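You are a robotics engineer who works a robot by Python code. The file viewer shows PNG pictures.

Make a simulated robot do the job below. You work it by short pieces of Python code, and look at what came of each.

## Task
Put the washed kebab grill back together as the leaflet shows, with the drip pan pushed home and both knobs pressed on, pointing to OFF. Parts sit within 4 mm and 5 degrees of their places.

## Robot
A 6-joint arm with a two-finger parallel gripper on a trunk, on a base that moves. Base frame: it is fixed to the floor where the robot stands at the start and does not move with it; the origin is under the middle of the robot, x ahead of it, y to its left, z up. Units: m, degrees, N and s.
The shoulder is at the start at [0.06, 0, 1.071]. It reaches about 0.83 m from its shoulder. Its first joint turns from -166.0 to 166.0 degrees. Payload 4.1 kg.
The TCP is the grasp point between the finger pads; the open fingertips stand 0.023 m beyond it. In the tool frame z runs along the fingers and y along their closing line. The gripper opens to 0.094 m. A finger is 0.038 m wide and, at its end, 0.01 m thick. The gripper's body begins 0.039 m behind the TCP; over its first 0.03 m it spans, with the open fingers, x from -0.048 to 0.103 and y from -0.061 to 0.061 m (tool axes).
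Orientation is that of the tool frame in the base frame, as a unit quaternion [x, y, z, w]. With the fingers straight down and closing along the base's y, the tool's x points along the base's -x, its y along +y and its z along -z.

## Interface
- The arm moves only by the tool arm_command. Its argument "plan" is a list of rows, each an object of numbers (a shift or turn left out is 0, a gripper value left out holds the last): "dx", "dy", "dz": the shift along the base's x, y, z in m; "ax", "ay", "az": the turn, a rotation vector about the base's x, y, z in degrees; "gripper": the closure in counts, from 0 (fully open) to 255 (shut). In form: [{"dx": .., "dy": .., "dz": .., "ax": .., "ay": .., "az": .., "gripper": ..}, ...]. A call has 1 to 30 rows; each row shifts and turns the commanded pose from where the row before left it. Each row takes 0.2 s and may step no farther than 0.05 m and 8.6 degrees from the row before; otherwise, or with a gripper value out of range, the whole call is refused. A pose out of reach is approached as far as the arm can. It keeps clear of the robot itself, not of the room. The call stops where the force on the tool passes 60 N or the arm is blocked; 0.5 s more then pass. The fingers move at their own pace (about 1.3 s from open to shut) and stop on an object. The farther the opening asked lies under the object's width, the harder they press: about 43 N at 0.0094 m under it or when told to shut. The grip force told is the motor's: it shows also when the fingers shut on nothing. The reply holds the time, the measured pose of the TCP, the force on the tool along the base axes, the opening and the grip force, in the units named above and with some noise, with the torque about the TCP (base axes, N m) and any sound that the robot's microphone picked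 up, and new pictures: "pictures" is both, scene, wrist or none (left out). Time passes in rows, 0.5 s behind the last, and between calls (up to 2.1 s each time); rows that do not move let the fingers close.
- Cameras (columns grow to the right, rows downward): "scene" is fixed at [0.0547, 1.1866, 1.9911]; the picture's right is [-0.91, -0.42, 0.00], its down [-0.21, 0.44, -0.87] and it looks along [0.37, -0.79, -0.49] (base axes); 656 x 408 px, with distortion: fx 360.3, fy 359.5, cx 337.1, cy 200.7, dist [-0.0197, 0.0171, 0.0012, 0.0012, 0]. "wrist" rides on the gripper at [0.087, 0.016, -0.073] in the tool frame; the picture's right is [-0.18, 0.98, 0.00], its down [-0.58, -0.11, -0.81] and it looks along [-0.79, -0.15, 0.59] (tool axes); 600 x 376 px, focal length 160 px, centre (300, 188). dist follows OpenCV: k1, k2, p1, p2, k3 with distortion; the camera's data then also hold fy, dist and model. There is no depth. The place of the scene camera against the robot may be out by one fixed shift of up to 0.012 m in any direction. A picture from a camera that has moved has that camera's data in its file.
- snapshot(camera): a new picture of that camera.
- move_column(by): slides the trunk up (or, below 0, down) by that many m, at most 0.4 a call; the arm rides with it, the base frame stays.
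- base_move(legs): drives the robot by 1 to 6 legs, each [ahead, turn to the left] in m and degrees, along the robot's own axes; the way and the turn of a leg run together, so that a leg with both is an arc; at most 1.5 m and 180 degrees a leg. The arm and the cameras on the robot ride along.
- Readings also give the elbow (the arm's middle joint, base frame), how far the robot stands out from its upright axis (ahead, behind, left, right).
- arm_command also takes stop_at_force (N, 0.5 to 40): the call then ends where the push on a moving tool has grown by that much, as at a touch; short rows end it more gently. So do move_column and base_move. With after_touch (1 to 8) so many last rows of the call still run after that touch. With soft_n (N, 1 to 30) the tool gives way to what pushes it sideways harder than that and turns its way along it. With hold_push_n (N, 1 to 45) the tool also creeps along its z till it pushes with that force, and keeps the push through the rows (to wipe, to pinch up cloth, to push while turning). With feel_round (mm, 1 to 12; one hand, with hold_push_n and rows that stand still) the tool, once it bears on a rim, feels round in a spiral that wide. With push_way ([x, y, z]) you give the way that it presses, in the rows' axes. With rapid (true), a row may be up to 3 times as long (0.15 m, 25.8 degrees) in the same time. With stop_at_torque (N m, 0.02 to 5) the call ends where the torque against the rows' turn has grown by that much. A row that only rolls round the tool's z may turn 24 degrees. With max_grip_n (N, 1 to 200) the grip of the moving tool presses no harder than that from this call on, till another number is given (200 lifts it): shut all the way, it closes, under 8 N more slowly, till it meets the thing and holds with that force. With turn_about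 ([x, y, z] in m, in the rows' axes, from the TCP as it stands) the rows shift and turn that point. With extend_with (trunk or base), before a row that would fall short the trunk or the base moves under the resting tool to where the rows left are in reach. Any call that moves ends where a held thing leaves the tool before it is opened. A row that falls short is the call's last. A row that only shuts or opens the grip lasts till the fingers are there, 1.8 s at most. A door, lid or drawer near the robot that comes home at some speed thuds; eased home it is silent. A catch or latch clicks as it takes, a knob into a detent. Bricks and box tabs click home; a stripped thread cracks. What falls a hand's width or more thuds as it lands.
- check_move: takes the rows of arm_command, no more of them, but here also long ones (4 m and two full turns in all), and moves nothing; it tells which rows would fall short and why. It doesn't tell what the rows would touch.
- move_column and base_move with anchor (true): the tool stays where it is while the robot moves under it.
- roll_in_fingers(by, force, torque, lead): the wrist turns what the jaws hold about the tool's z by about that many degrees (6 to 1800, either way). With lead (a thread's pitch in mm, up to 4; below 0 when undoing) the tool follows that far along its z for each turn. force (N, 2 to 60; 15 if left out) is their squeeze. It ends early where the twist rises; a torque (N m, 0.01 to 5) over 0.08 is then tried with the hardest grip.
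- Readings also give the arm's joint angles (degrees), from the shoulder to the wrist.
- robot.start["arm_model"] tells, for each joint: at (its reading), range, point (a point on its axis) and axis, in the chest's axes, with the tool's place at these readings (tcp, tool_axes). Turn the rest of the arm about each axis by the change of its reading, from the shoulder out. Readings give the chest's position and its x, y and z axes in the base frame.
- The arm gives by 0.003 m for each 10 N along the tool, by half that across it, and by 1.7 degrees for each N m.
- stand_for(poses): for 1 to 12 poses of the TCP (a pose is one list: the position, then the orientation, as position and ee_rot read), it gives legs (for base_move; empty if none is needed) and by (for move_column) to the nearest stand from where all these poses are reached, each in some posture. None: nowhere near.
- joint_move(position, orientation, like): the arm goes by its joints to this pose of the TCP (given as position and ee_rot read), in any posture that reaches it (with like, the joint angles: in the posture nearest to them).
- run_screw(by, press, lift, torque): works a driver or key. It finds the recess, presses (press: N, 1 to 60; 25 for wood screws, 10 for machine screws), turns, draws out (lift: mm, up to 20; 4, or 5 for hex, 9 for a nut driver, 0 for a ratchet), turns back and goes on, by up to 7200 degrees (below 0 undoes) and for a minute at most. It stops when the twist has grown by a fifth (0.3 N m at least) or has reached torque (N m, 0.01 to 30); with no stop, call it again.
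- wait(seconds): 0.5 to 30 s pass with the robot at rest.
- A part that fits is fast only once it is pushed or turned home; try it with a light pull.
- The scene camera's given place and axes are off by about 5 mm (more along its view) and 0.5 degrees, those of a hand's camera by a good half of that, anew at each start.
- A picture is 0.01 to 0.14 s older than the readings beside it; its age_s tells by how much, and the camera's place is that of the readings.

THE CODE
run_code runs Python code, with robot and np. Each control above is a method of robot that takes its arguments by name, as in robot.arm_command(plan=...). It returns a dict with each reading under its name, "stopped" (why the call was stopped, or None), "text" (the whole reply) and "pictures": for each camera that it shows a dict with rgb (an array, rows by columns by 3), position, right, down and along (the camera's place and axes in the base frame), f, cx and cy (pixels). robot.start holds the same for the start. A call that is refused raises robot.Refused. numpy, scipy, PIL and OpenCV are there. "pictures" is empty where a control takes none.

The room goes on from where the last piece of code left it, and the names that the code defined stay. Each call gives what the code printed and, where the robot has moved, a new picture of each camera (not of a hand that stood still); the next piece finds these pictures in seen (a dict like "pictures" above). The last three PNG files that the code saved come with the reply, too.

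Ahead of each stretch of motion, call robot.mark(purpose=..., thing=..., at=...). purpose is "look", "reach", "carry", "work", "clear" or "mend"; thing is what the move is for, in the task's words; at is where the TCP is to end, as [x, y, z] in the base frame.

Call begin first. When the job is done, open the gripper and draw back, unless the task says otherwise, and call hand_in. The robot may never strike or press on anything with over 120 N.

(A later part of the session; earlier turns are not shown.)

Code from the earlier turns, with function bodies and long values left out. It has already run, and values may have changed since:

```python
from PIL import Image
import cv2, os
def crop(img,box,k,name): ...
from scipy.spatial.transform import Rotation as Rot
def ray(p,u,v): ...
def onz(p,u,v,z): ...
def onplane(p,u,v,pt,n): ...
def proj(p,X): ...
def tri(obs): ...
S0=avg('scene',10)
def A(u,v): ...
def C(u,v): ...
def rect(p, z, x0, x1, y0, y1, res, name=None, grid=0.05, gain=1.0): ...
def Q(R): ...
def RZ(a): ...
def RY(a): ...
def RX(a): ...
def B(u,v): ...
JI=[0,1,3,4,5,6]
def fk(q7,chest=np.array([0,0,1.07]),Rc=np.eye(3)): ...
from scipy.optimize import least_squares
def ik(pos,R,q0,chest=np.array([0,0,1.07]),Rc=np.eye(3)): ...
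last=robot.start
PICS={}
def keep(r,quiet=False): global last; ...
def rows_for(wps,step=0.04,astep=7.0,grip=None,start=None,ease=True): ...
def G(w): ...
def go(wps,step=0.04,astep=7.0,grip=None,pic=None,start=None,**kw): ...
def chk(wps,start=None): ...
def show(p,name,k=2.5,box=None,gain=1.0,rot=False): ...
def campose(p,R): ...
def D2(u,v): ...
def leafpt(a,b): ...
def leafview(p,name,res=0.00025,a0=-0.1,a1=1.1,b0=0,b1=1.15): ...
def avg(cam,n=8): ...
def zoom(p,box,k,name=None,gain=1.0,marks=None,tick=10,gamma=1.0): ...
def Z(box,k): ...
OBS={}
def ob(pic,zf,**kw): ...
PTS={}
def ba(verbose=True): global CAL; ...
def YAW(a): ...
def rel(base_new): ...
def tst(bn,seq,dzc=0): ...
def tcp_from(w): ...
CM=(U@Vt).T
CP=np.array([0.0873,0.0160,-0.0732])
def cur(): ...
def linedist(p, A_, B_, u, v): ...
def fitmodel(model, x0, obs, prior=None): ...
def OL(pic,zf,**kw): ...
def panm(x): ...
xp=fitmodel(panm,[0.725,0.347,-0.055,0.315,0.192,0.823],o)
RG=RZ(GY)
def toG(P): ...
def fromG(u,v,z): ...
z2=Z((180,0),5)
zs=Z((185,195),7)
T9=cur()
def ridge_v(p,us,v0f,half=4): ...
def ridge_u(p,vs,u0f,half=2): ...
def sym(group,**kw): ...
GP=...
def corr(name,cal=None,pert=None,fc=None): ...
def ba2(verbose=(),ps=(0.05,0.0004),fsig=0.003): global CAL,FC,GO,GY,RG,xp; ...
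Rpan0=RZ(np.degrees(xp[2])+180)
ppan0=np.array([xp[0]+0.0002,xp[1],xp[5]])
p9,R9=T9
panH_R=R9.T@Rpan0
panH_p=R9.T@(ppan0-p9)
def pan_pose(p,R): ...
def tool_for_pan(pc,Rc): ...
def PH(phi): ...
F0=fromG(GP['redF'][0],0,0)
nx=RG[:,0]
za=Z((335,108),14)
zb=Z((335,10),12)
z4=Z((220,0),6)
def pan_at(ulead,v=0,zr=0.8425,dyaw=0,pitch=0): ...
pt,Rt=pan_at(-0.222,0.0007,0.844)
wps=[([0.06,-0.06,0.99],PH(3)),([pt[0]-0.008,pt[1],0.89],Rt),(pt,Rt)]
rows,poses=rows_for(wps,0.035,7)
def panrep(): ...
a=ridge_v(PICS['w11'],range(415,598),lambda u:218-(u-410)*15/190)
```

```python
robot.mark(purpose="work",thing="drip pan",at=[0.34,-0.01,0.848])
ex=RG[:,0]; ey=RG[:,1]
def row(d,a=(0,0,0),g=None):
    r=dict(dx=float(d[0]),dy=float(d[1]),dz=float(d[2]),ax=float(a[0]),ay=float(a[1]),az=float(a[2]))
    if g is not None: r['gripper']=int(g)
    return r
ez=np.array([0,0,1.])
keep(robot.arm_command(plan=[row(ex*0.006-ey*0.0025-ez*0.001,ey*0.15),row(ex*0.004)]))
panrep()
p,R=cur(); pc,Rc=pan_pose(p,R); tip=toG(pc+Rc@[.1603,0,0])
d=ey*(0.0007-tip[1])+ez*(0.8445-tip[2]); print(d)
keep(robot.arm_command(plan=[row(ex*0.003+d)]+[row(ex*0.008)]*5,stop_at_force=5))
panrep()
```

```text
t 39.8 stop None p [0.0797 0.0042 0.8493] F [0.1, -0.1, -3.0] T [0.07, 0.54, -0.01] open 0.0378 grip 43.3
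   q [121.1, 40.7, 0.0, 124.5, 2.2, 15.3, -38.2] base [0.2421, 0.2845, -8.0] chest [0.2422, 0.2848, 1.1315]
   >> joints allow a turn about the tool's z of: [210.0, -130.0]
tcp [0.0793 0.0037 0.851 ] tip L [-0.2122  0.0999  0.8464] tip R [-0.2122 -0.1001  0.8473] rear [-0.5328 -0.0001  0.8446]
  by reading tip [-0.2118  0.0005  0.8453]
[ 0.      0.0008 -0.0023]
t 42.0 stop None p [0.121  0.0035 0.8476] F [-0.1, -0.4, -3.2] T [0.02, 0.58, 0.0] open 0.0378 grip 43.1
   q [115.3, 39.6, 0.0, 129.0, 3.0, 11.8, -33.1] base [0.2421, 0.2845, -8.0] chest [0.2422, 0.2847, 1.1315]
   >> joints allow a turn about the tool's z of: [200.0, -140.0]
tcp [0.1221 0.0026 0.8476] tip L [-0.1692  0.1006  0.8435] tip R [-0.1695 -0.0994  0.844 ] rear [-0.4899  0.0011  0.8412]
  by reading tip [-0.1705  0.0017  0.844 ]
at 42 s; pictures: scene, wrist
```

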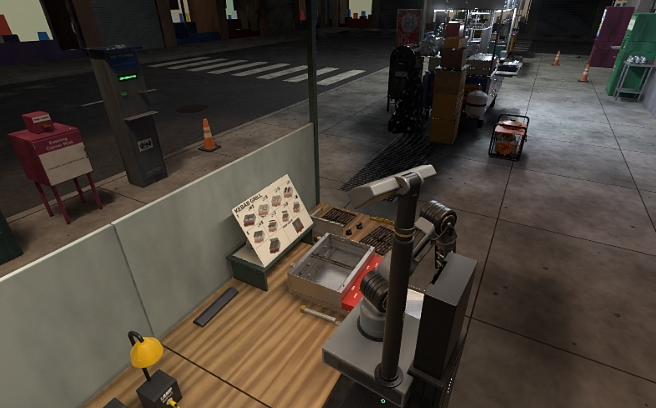

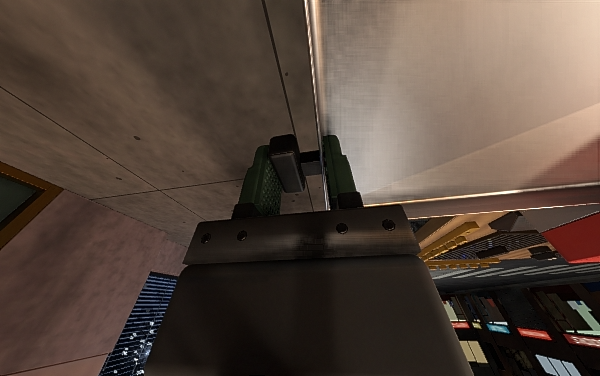

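```python
pt,Rt=pan_at(-0.05,0.0007,0.8425)
print(robot.check_move(plan=rows_for([(pt,Rt),pan_at(0.077,0.0007,0.842)],0.02)[0])['text'])
go([(pt,Rt)],0.018); panrep()
if np.linalg.norm(np.array(last['contact_force'])-[0,0,-3.2])<5:
    go([pan_at(0.075,0.0007,0.842)],0.018); panrep()
```

```text
every row is in reach
t 44.6 stop None p [ 0.2418 -0.0048  0.8503] F [-0.3, -0.4, -3.7] T [0.02, 0.62, -0.23] open 0.0378 grip 43.6
   q [94.0, 37.0, 0.0, 137.0, 3.9, 6.1, -12.8] base [0.2421, 0.2845, -8.0] chest [0.2423, 0.2847, 1.1315]
   >> joints allow a turn about the tool's z of: [180.0, -160.0]
tcp [ 0.2413 -0.0042  0.8492] tip L [-0.05    0.101   0.8435] tip R [-0.05  -0.099  0.844] rear [-0.3706  0.001   0.8427]
  by reading tip [-0.0494  0.0001  0.8443]
t 46.6 stop None p [ 0.3667 -0.0124  0.8489] F [-0.1, -0.1, -3.4] T [0.05, 0.59, -0.07] open 0.0378 grip 43.7
   q [69.4, 37.8, 0.0, 135.2, 3.8, 7.1, 11.8] base [0.242, 0.2845, -8.0] chest [0.2424, 0.2847, 1.1315]
   >> joints allow a turn about the tool's z of: [160.0, -190.0]
tcp [ 0.3657 -0.0122  0.8477] tip L [0.0744 0.1012 0.8417] tip R [ 0.0751 -0.0988  0.8422] rear [-0.2459  0.0001  0.8412]
  by reading tip [0.0757 0.001  0.8434]
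at 47 s; pictures: scene, wrist
```

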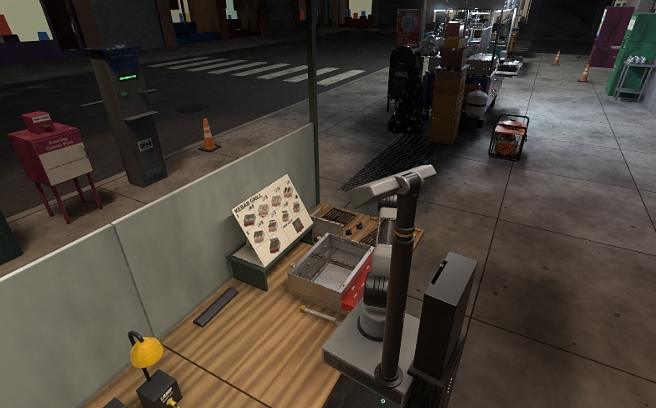

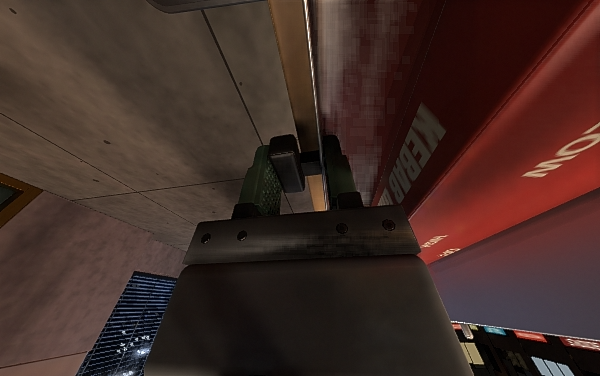

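```python
Rq=RG@YAW(-90)
keep(robot.arm_command(plan=[row(-ez*0.0007,g=G(0.05)),row(0*ez),row(0*ez)]))
robot.mark(purpose="work",thing="drip pan",at=fromG(-0.277,0,0.846).tolist())
go([(fromG(-0.264,0,0.872),Rq),(fromG(-0.295,0,0.882),Rq),(fromG(-0.326,0,0.870),Rq),(fromG(-0.327,0,0.847),Rq)],0.02)
PICS['w12']=avg('wrist',2)
keep(robot.arm_command(plan=[row(ex*0.006)]*11,stop_at_force=9))
print(toG(cur()[0]))
PICS['w13']=avg('wrist',3)
zoom(PICS['w13'],(250,0,550,230),5,'a.png',gamma=0.6);
```

```text
t 48.5 stop None p [ 0.3665 -0.0125  0.8486] F [0.4, -0.3, 0.5] T [-0.03, -0.01, 0.01] open 0.0499 grip 0.1
   q [69.4, 37.9, 0.0, 134.8, 2.8, 7.8, 12.8] base [0.2421, 0.2845, -8.0] chest [0.2422, 0.2848, 1.1315]
   >> mean force: [0.12, -0.05, -0.25] | joints allow a turn about the tool's z of: [160.0, -190.0]
t 50.4 stop None p [ 0.3024 -0.0091  0.8468] F [-0.6, -0.2, 0.8] T [0.06, 0.0, 0.03] open 0.0499 grip 0.1
   q [81.5, 37.4, 0.0, 137.4, 0.2, 5.2, 3.2] base [0.2421, 0.2845, -8.0] chest [0.2422, 0.2848, 1.1315]
   >> joints allow a turn about the tool's z of: [170.0, -180.0]
t 53.5 stop stopped in row 11: the force on the tool changed by as much as was asked; the commanded pose now lies on the row's line, as far along as the tool got p [ 0.357  -0.0104  0.8476] F [-6.0, 1.4, 0.6] T [0.02, 0.05, 0.03] open 0.0494 grip 0.1
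   q [70.8, 37.8, 0.0, 135.8, -0.7, 6.5, 14.9] base [0.2421, 0.2845, -8.0] chest [0.2419, 0.2849, 1.1315]
   >> joints allow a turn about the tool's z of: [160.0, -190.0] | stopped in row 11: the force on the tool changed by as much as was asked; the commanded pose now lies on the row's line, as far along as the tool got
[-0.2711  0.0011  0.8467]
at 53 s; pictures: scene, wrist, a.png
```

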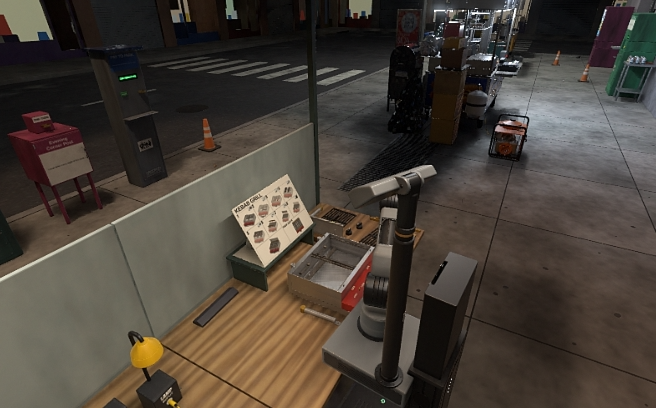

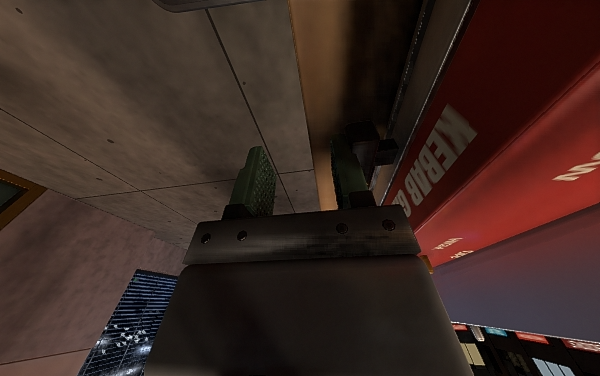

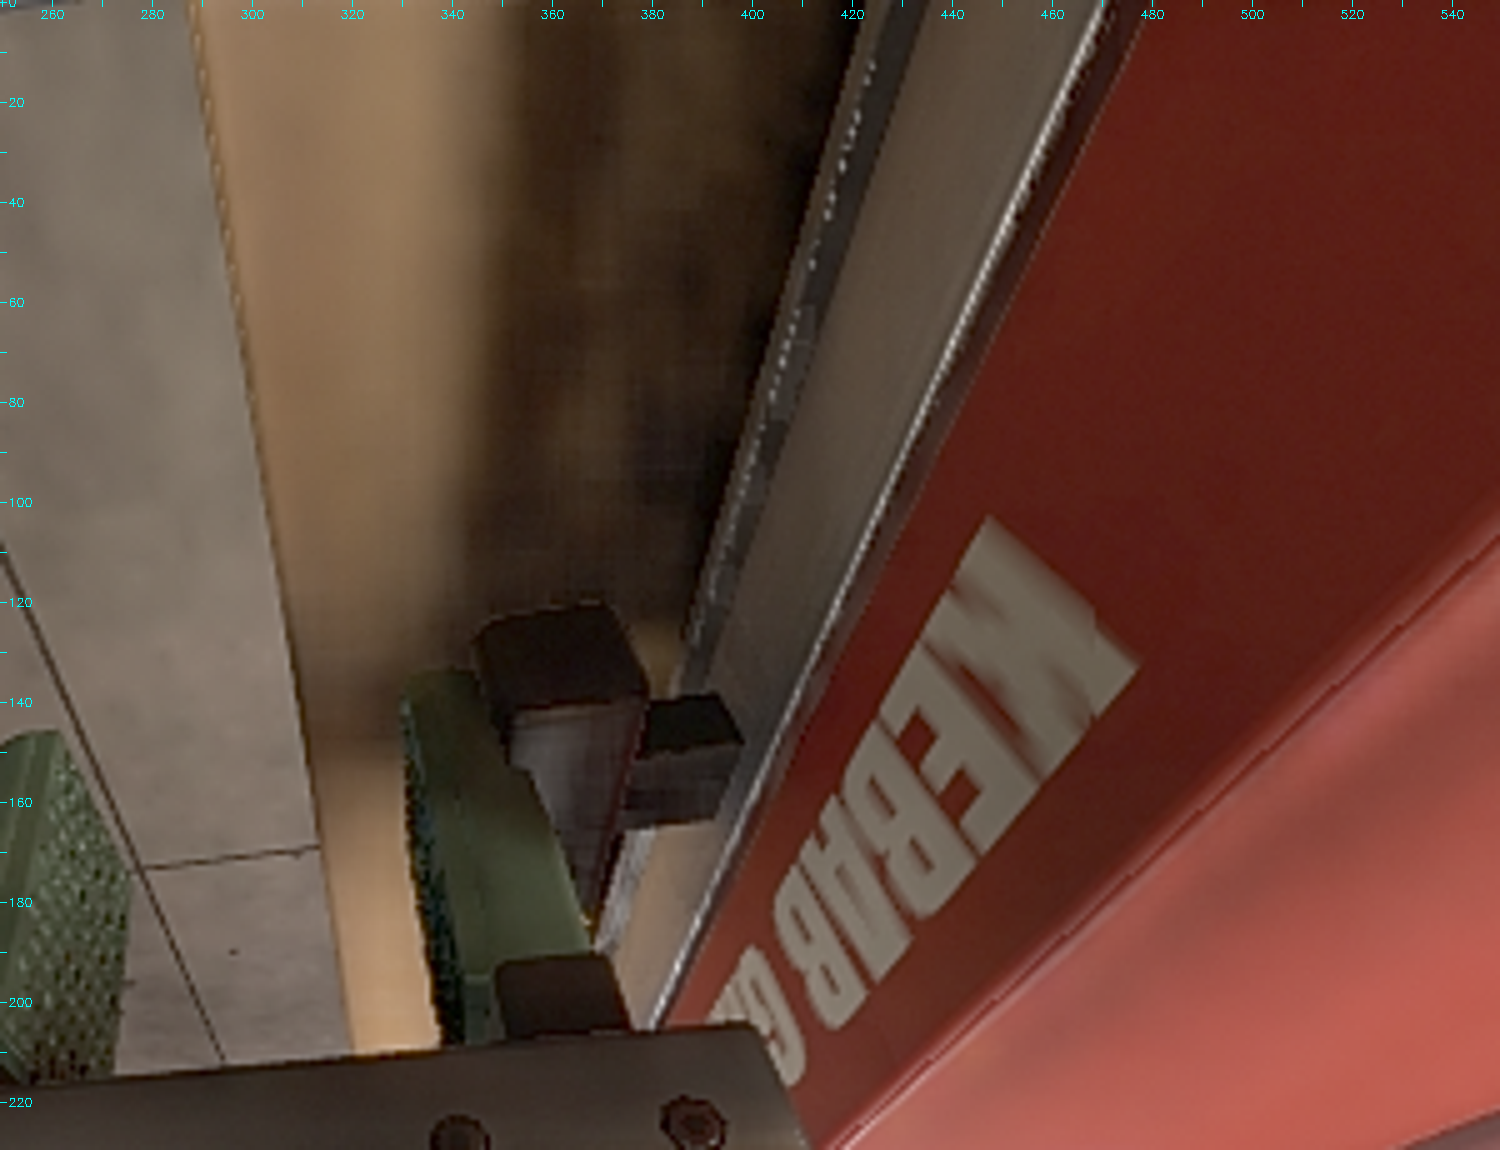

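```python
z13=Z((250,0),5); c=corr('w13')
print('rim',[toG(onz(c,*z13(u,v),0.8405)).round(4) for u,v in [(1100,15),(900,470),(665,1000)]])
print('red top edge',[toG(onz(c,*z13(u,v),0.885)).round(4) for u,v in [(1490,545),(850,1140)]])
print('handle top',[toG(onz(c,*z13(u,v),0.842)).round(4) for u,v in [(512,715),(645,700)]])
zl=Z((40,20),9)
src=np.array([zl(788,119),zl(1270,730),zl(873,992),zl(122,361)],np.float32); dst=np.array([(-.2041,-.18),(-.2041,.18),(.1365,.18),(.1365,-.18)],np.float32)
H=cv2.getPerspectiveTransform(src,dst)
def HL(u,v):
    q=H@np.r_[zl(u,v),1]; return (q[:2]/q[2]).round(4)
print('leaflet handle',HL(1066,406),HL(1133,490),HL(1044,419),'knobs',HL(905,345),HL(1122,612),'tentR',HL(415,520),HL(765,362),'guard',HL(120,395),HL(838,992))
res=0.0004; us=np.arange(0.17,-0.25,-res); vs=np.arange(0.2,-0.2,-res); U,V=np.meshgrid(us,vs,indexing='ij')
q=np.linalg.inv(H)@np.stack([U.ravel(),V.ravel(),np.ones(U.size)]); m=(q[:2]/q[2]).reshape(2,*U.shape).astype(np.float32)
Image.fromarray(cv2.remap((np.clip(PICS['w4']['rgb']/255,0,1)**0.7*255).astype(np.uint8),m[0],m[1],cv2.INTER_LANCZOS4)).save('a.png')
for n in ('b1cap','b1eye'): print(n,PTS[n])
print('jetL',toG(onplane(corr('w4'),*OBS['jetL']['w4'],fromG(0,0.08,0),ey)))
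rect(corr('w5'),0.815,0.46,0.72,0.15,0.27,0.0002,'b.png',0.02);
```

```text
rim [array([-0.2011,  0.0745,  0.8405]), array([-0.2009,  0.0459,  0.8405]), array([-0.2006, -0.0499,  0.8405])]
red top edge [array([-0.2033,  0.0628,  0.885 ]), array([-0.2028, -0.0077,  0.885 ])]
handle top [array([-0.235 ,  0.0247,  0.842 ]), array([-0.2197,  0.0241,  0.842 ])]
leaflet handle [-0.233  -0.0266] [-0.2347  0.0248] [-0.2149 -0.0257] knobs [-0.1723 -0.0815] [-0.1715  0.0772] tentR [ 0.1023 -0.0967] [-0.0981 -0.0982] guard [ 0.149  -0.1706] [0.1509 0.1697]
b1cap [0.6667 0.2026 0.8273]
b1eye [0.4969 0.2029 0.8061]
jetL [-0.0844  0.08    0.8739]
at 53 s; pictures: a.png, b.png
```

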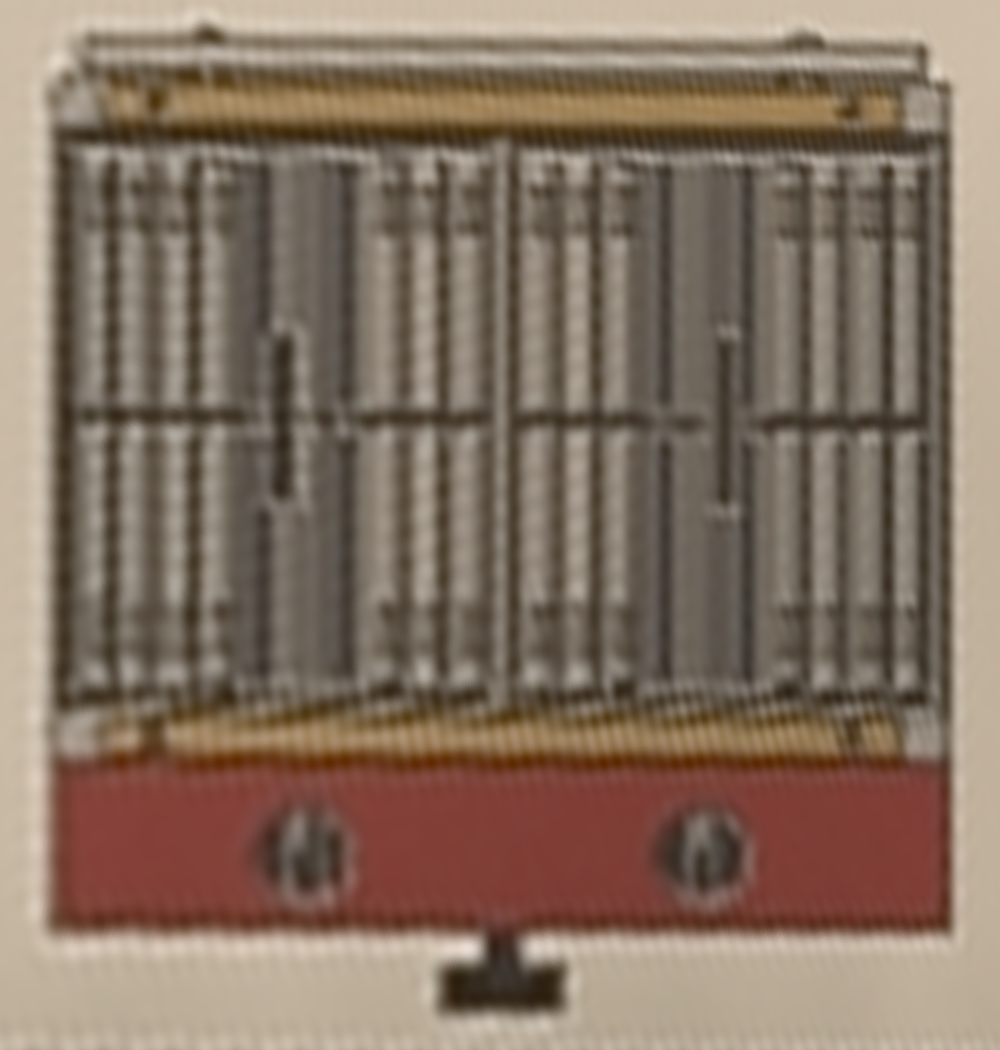

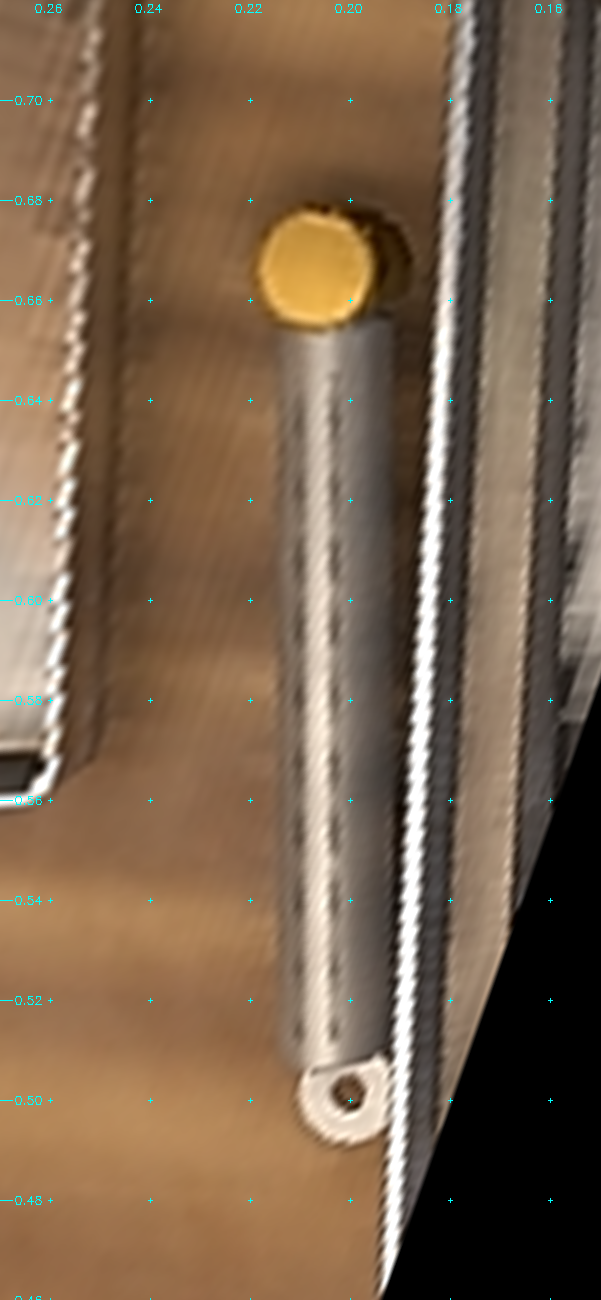

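```python
def camT():
    p=dict(position=CP,right=CM[:,0],down=CM[:,1],along=CM[:,2],f=160.4,cx=300.,cy=188.,rgb=None)
    return corr(p)
ct=camT()
zoom(PICS['w6'],(130,110,490,376),4,'a.png',gamma=0.5)
for uv in [(200,222),(403,205)]: print('rail bottom',onz(ct,*uv,-0.039))
x0=onz(ct,200,222,-0.039)[0]
for uv in [(184,264),(421,253),(188,268),(418,258),(146,372),(468,372)]: print(uv,onplane(ct,*uv,[x0,0,0],[1,0,0]),onplane(ct,*uv,[0.035,0,0],[1,0,0]))
for uv in [(233,150),(364,130),(380,127),(222,152)]: print('tip',onz(ct,*uv,0.023))
zoom(S0,(420,165,465,240),14,'b.png',gamma=0.6);
```

```text
rail bottom [ 0.0233 -0.0481 -0.039 ]
rail bottom [ 0.0223  0.0495 -0.039 ]
(184, 264) [ 0.0233 -0.0481 -0.0589] [ 0.035  -0.0368 -0.0615]
(421, 253) [ 0.0233  0.0479 -0.0591] [ 0.035   0.0423 -0.0616]
(188, 268) [ 0.0233 -0.0453 -0.0606] [ 0.035  -0.0346 -0.0629]
(418, 258) [ 0.0233  0.0463 -0.0607] [ 0.035  0.041 -0.063]
(146, 372) [ 0.0233 -0.0468 -0.091 ] [ 0.035  -0.0358 -0.088 ]
(468, 372) [ 0.0233  0.047  -0.0878] [ 0.035   0.0416 -0.0853]
tip [ 0.0175 -0.0489  0.023 ]
tip [0.0174 0.0482 0.023 ]
tip [0.0178 0.0585 0.023 ]
tip [ 0.0173 -0.0584  0.023 ]
at 53 s; pictures: a.png, b.png
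```

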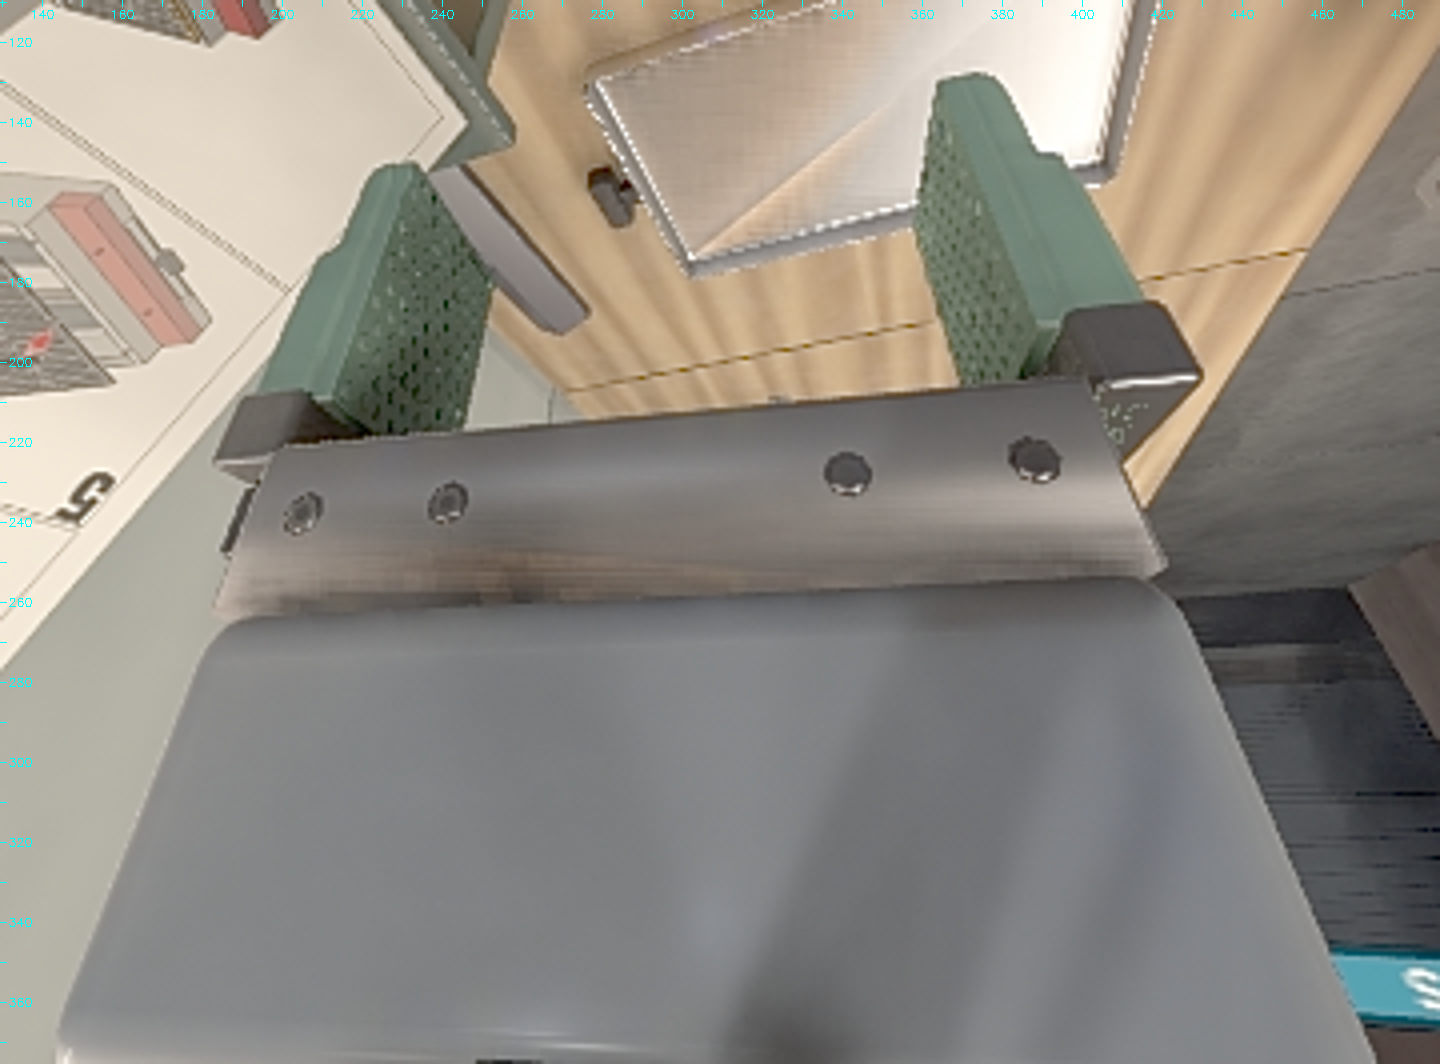

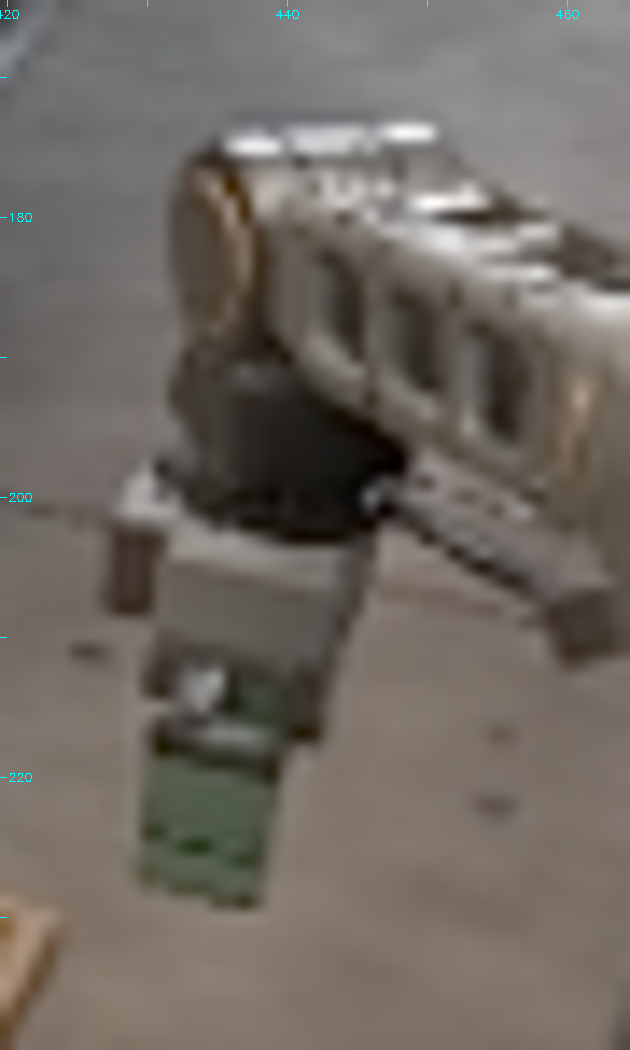

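```python
def iktrace(poses,q=None,every=1):
    q=last['joint angles'] if q is None else q
    ch=np.array(last['chest position']); Rc=np.array(last['chest axes']).T
    for i,(p,R) in enumerate(poses):
        q,e=ik(p,R,q,ch,Rc)
        if i%every==0 or i==len(poses)-1: print(np.array(p).round(3),q[JI].round(),round(e,4))
    return q
print(fk(last['joint angles'],np.array(last['chest position']),np.array(last['chest axes']).T)[0],cur()[0])
b1c=(PTS['b1cap']+PTS['b1eye'])/2; b1c[2]=0.814
for yaw in (-180,0):
    Rb=RX(-14)@YAW(yaw)
    pg=b1c-Rb[:,2]*0.016
    Rpl=RZ(-183.2)@Rb
    print('yaw',yaw,Rb[:,2],pg)
    wps=[(fromG(-0.285,0,0.93),Rq),([0.47,0.0,1.01],YAW(-93+(yaw+93)*0.4)),(pg+[0,0,0.15],Rb),(pg,Rb)]
    rows,poses=rows_for(wps); print(len(rows),robot.check_move(plan=rows)['text'])
    q=iktrace(poses,every=3)
    sg=1 if yaw==-180 else -1
    wps=[(pg+[0,0,0.16],Rb),([0.63,0.13,1.0],RZ(sg*90)@Rb),(fromG(0,0.08,0.98),Rpl),(fromG(0,0.08,0.887),Rpl)]
    rows,poses=rows_for(wps,start=(pg,Rb)); iktrace(poses,q,3)
```

```text
[ 0.3576 -0.0113  0.8484] [ 0.3576 -0.0118  0.8467]
yaw -180 [ 0.     -0.2419 -0.9703] [0.5818 0.2066 0.8295]
20 would fall short: row 14, 15, 16, 17, 18, 19 (row 14: joint 6 at its end (1 is at the shoulder); short by 0.004 m and 1.0 degrees; another posture of the arm reaches the last pose; with extend_with the robot looks for a place from which the rows are in reach)
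[ 0.352 -0.012  0.866] [ 72.  34. 137.  -0.   9.  14.] 0.0
[ 0.361 -0.011  0.961] [ 70.  14. 139.  -0.  26.  24.] 0.0
[ 0.454 -0.003  1.008] [ 53.  10. 134.  -0.  37.  62.] 0.0
[0.514 0.048 1.007] [ 38.   7. 137.  -3.  32. 100.] 0.0
[0.563 0.154 0.997] [ 12.   5. 143. -18.  28. 157.] 0.0
[0.582 0.207 0.967] [  5.  12. 141. -10.  25. 172.] 0.0367
[0.582 0.207 0.849] [  6.  37. 137.  -7.   5. 172.] 0.0462
[0.582 0.207 0.83 ] [  6.  41. 136.  -7.   2. 172.] 0.0474
[0.582 0.207 0.849] [  6.  37. 137.  -7.   5. 172.] 0.0462
[0.582 0.207 0.968] [  5.  11. 141. -10.  25. 172.] 0.0366
[0.586 0.202 0.994] [  1.   6. 142. -22.  28. 172.] 0.0105
[0.6   0.186 0.997] [  4.   7. 142. -24.  22. 152.] 0.0
[0.616 0.163 0.999] [ 10.   8. 139. -10.  19. 113.] 0.0
[0.628 0.14  1.   ] [ 16.  11. 135.   9.  20.  68.] 0.0
[0.631 0.12  1.   ] [ 22.  13. 132.  21.  26.  32.] 0.0
[0.632 0.097 0.998] [ 26.  17. 126.  24.  33.   5.] 0.0
[0.632 0.073 0.994] [ 30.  22. 120.  22.  40. -16.] 0.0
[0.633 0.056 0.987] [ 31.  26. 115.  18.  46. -35.] 0.0
[0.633 0.052 0.946] [ 31.  33. 112.  16.  44. -48.] 0.0
[0.633 0.052 0.887] [ 31.  42. 110.  19.  38. -52.] 0.0
yaw 0 [ 0.     -0.2419 -0.9703] [0.5818 0.2066 0.8295]
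21 every row is in reach
[ 0.352 -0.012  0.865] [ 72.  34. 137.  -0.   9.  14.] 0.0
[ 0.358 -0.011  0.959] [ 71.  15. 140.  -0.  26.   5.] 0.0
[ 0.443 -0.004  1.005] [ 55.   9. 135.  -0.  36.   1.] 0.0
[0.503 0.029 1.009] [ 41.   9. 134.  -5.  35.  -2.] 0.0
[0.553 0.128 1.   ] [ 18.   6. 141. -15.  32.  11.] 0.0
[0.581 0.203 0.984] [ -1.  10. 141. -26.  31.  20.] 0.0
[0.582 0.207 0.888] [ -3.  30. 140. -58.  16.  51.] 0.0
[0.582 0.207 0.83 ] [ -3.  43. 136. -90.  14.  84.] 0.0
[0.582 0.207 0.849] [ -3.  38. 138. -79.  14.  73.] 0.0
[0.582 0.207 0.967] [ -3.  13. 142. -31.  28.  23.] 0.0
[0.586 0.202 0.994] [ -2.  10. 138. -23.  37.  30.] 0.0
[0.599 0.186 0.997] [  2.  14. 132. -19.  42.  42.] 0.0
[0.615 0.163 0.999] [  6.  18. 125. -14.  48.  54.] 0.0
[0.627 0.14  1.   ] [ 11.  21. 119.  -9.  52.  66.] 0.0
[0.63  0.121 1.   ] [ 15.  24. 116.  -4.  54.  79.] 0.0
[0.631 0.099 0.999] [ 20.  25. 113.   1.  56.  91.] 0.0
[0.632 0.077 0.995] [ 25.  27. 111.   5.  56. 104.] 0.0
[0.633 0.059 0.989] [ 29.  28. 110.  10.  54. 118.] 0.0
[0.633 0.052 0.981] [ 31.  29. 112.  15.  49. 133.] 0.0
[0.633 0.052 0.887] [ 31.  42. 110.  19.  38. 128.] 0.0
at 53 s; pictures: scene, wrist
```

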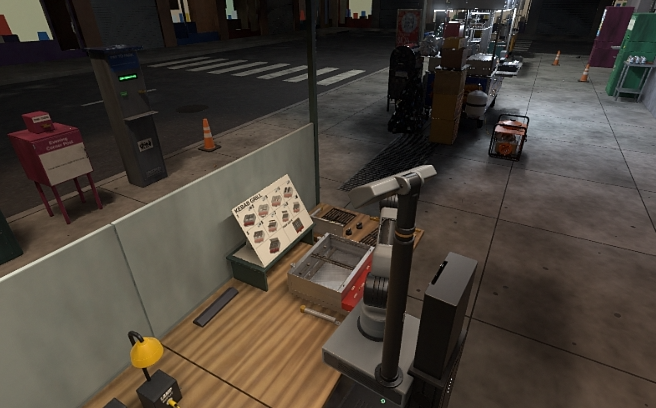

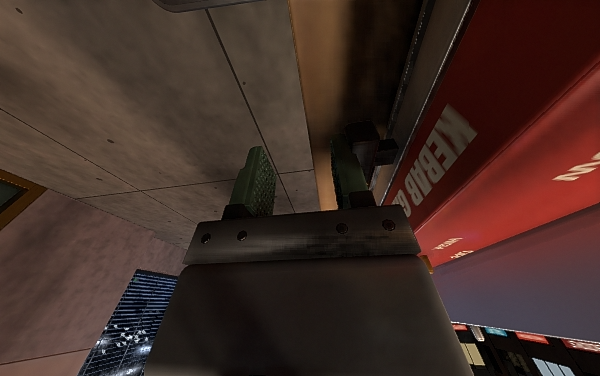

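```python
Rb=RX(-14)@YAW(0)
robot.mark(purpose="reach",thing="burner",at=[0.582,0.207,0.83])
go([(fromG(-0.283,0,0.90),Rq),([0.40,0.0,0.995],YAW(-70)),([0.51,0.08,1.005],RX(-6)@YAW(-28)),([0.555,0.212,0.975],Rb)],0.04,8,grip=G(0.042))
PICS['w14']=avg('wrist',3)
zoom(PICS['w14'],(180,0,400,200),6,'a.png',gamma=0.8);
```

```text
t 56.7 stop None p [0.545  0.1761 0.9833] F [0.1, -0.2, -0.7] T [-0.04, -0.01, -0.03] open 0.0422 grip 0.0
   q [6.4, 5.2, 0.0, 146.9, -26.3, 27.6, 15.5] base [0.242, 0.2845, -8.0] chest [0.2422, 0.2848, 1.1315]
   >> out of reach, approached as far as the arm can: row 14 (row 14: joint 3 at its end (1 is at the shoulder); short by 0.02 m and 3.0 degrees) | joints allow a turn about the tool's z of: [150.0, -180.0]
at 57 s; pictures: scene, wrist, a.png
```

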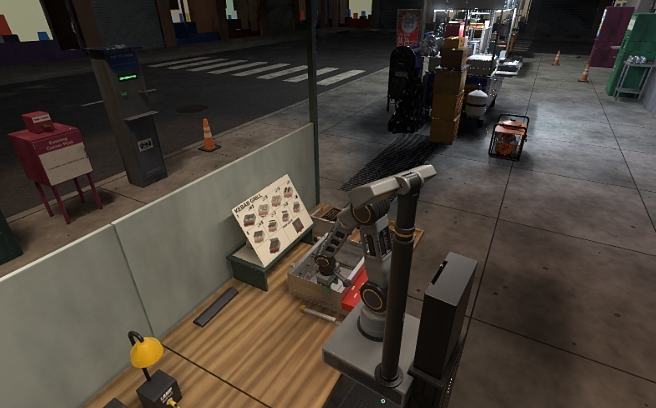

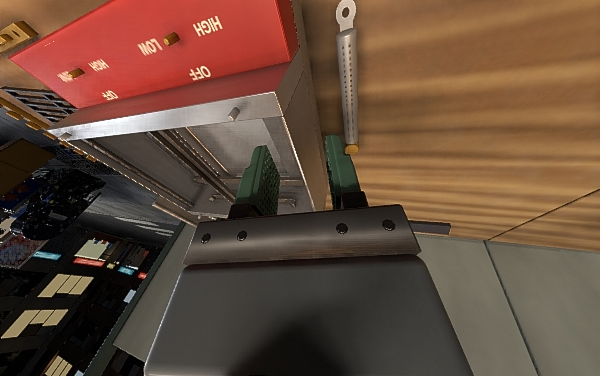

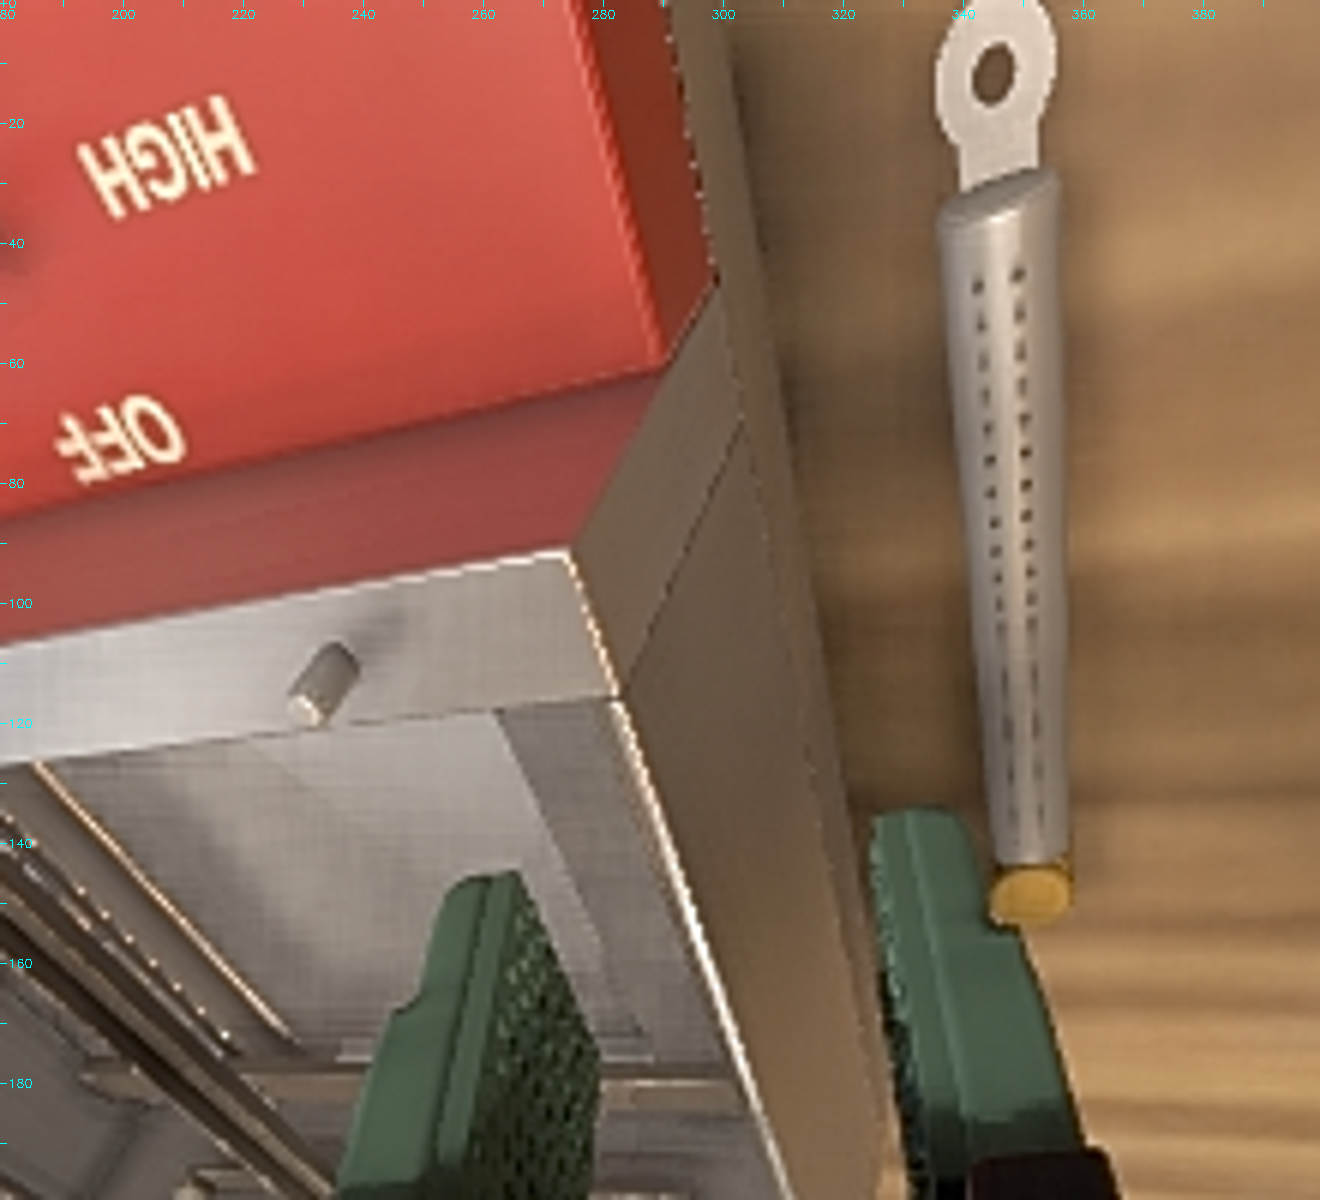

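```python
ob('w14',Z((180,0),6),b1eye=(994,74),b1cap=(1031,898),pegFL=(309,708),topFL=(570,551),redBL=(666,364),offL=(121,437))
zoom(PICS['w14'],(0,0,240,160),7,'a.png',gamma=0.8)
ba2(['b1eye','b1cap','pegFL','topFL','redBL'])
c=corr('w14'); z14=Z((180,0),6)
E=PTS['b1eye'];Cc=PTS['b1cap']; print(np.linalg.norm((E-Cc)[:2]))
print('hole', [onz(c,*z14(u,v),E[2]).round(4) for u,v in [(972,77),(1016,70),(996,42),(992,106),(935,80),(1057,60)]])
print('peg dia',np.linalg.norm(onz(c,*z14(303,672),0.942)-onz(c,*z14(345,690),0.942)))
# tube silhouettes in two views -> axis
def tubem(x):
    y0,y1,zc,r=x; return np.array([0.5,y0,zc]),np.array([0.66,y1,zc]),r
obs=[('w14',z14(939,230)),('w14',z14(1060,200)),('w14',z14(990,840)),('w14',z14(1067,840)),('w5',Z((180,0),6)(935,418)),('w5',Z((180,0),6)(1470,202)),('w5',Z((180,0),6)(912,343)),('w5',Z((180,0),6)(1400,135))]
def f(x):
    A_,B_,r=tubem(x);res=[]
    for k,uv in obs:
        o,d=ray(corr(k),*uv); n=np.cross(d,B_-A_); res.append(abs((o-A_)@n)/np.linalg.norm(n)-r)
    return np.array(res)*1000
s=least_squares(f,[0.2027,0.2027,0.814,0.01]); print(s.x,s.fun)
```

```text
cost 71.10542550998888 440 wrist rot [-0.3475  0.4959  0.0339] t [-0.0009 -0.0024 -0.0018] sd [0.0913 0.0825 0.0692] [0.0005 0.002  0.0013] f -0.00028823880439242725 0.0021300159089674762
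scene [-0.0498  0.377  -0.0871] [ 0.004  -0.0063 -0.0006]
grill [ 0.6285 -0.0283  0.    ] -3.237457580914005 sd [0.0005 0.0005] 0.07691412231391033 pan [ 0.7265  0.346  -0.0588  0.3205  0.2002  0.8214] -3.37055476505772
   redF [-0.2044  0.1797  0.8827]
   redB [-0.1375  0.18    0.8827]
   top [0.1364 0.1801 0.9342]
   peg [0.1272 0.1405 0.9452]
   bpeg [0.0858 0.0799 0.8695]
   sock [0.1471 0.1199 0.9348]
   stem [-0.1747  0.08    0.8956]
   off [-0.1448  0.0808  0.8829]
   in [0.1175 0.1776 0.9342]
b1eye    [0.4967 0.2029 0.8037] {'w5': 0.0, 'S0': 0.3, 'w14': 0.1}
b1cap    [0.6668 0.2027 0.8238] {'w5': 0.3, 'S0': 0.3, 'w14': 0.3}
pegFL    [0.5094 0.1192 0.9452] {'w1': 0.4, 'w0': 0.1, 'w4': 0.3, 'w14': 0.3}
topFL    [0.5025 0.1593 0.9342] {'w1': 0.6, 'w0': 0.8, 'S0': 0.3, 'w4': 0.3, 'w14': 0.3}
redBL    [0.5014 0.1593 0.8827] {'w1': 0.5, 'w0': 0.6, 'S0': 0.9, 'w14': 0.2}
0.1701462339664305
hole [array([0.496 , 0.1993, 0.8037]), array([0.4971, 0.2065, 0.8037]), array([0.493 , 0.2035, 0.8037]), array([0.5004, 0.2023, 0.8037]), array([0.4947, 0.1932, 0.8037]), array([0.4977, 0.2131, 0.8037])]
peg dia 0.005651749679956529
[0.2027 0.2026 0.8164 0.01  ] [-0.2359  0.706   0.9276  0.0598  0.1254 -0.9013 -0.7422  0.0605]
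at 57 s; pictures: a.png
```

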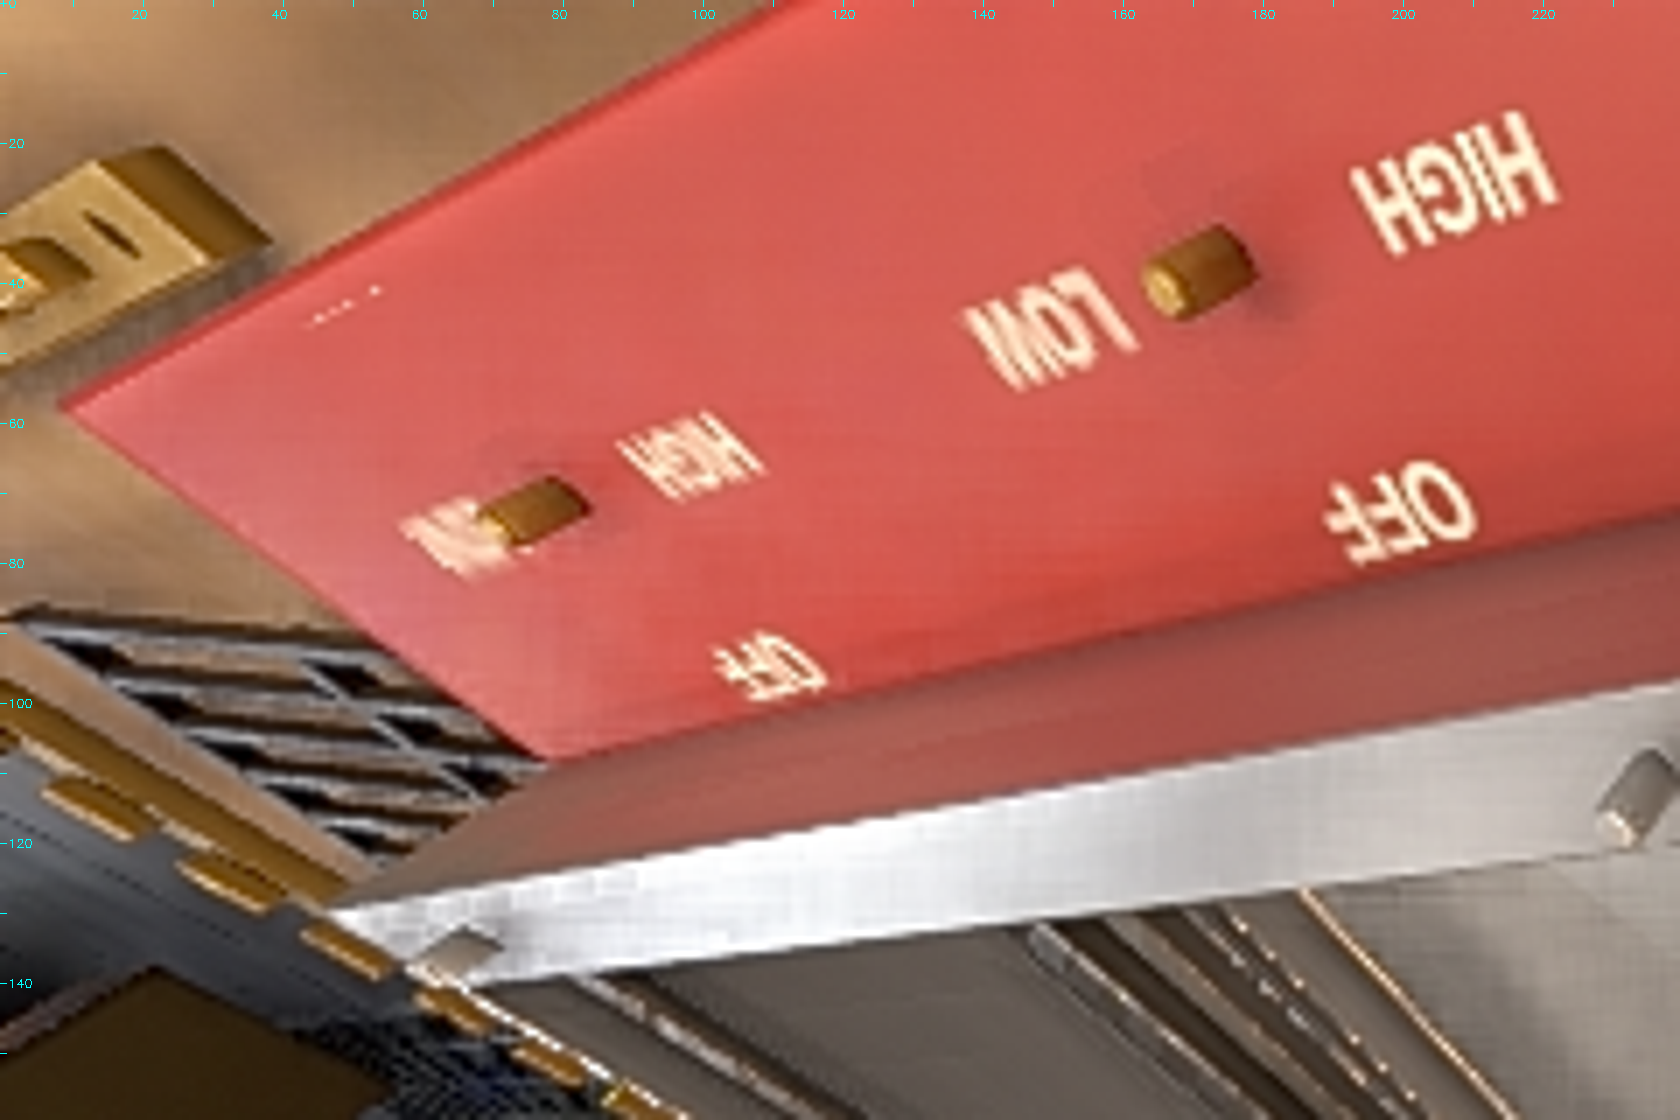

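```python
ob('w14',Z((0,0),7),stemL=(1165,289),stemR=(492,527),redFR=(57,406),redBR=(547,764),topFR=(322,912),pegFR=(426,972),offR=(770,668))
def go(wps,step=0.04,astep=7.0,grip=None,pic=None,start=None,force=False,**kw):
    rows,_=rows_for(wps,step,astep,grip,start)
    if not force:
        crow=rows if len(rows)<=30 else rows_for(wps,step*len(rows)/28,astep*len(rows)/28,None,start,ease=False)[0]
        t=robot.check_move(plan=crow)['text']
        if 'every row is in reach' not in t: raise RuntimeError(t)
    for i in range(0,len(rows),30):
        k=dict(kw)
        if pic and i+30>=len(rows): k['pictures']=pic
        r=keep(robot.arm_command(plan=rows[i:i+30],**k),quiet=(i+30<len(rows)))
        if r['stopped']:
            if i+30<len(rows): keep(r)
            break
    return r
Rb=RX(-11)@YAW(0)
b1c=np.array([0.5817,0.2028,0.813]); pg=b1c-Rb[:,2]*0.0165; print(pg)
go([(pg+[0,0.012,0.125],Rb),(pg+[0,0.004,0.025],Rb)],0.025,grip=G(0.035))
p,R=cur(); print(p,np.degrees(Rot.from_matrix(R@Rb.T).as_rotvec()))
go([(pg,Rb)],0.008,stop_at_force=4)
p,R=cur(); print(p,np.degrees(Rot.from_matrix(R@Rb.T).as_rotvec()))
PICS['w15']=avg('wrist',3); T15=(p,R)
zoom(PICS['w15'],(180,0,400,230),5,'a.png',gamma=0.8);
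```

```text
[0.5817 0.2059 0.8292]
t 58.6 stop None p [0.5855 0.209  0.8551] F [0.7, 0.2, 0.0] T [-0.04, -0.01, 0.02] open 0.035 grip 0.1
   q [-1.3, 36.5, 0.0, 137.3, -65.4, 12.2, 57.9] base [0.2421, 0.2845, -8.0] chest [0.2424, 0.285, 1.1315]
   >> joints allow a turn about the tool's z of: [110.0, -230.0]
[0.5856 0.2094 0.8538] [-0.1229  0.2215 -0.0074]
t 60.1 stop None p [0.5801 0.205  0.8293] F [-0.2, 0.0, -0.6] T [-0.03, 0.0, -0.04] open 0.035 grip 0.0
   q [-0.1, 41.8, 0.0, 136.4, -89.7, 10.8, 81.5] base [0.2421, 0.2845, -8.0] chest [0.2423, 0.2849, 1.1315]
   >> joints allow a turn about the tool's z of: [90.0, -250.0]
[0.5814 0.2033 0.829 ] [-0.0044 -0.1776  0.0642]
at 60 s; pictures: scene, wrist, a.png
```

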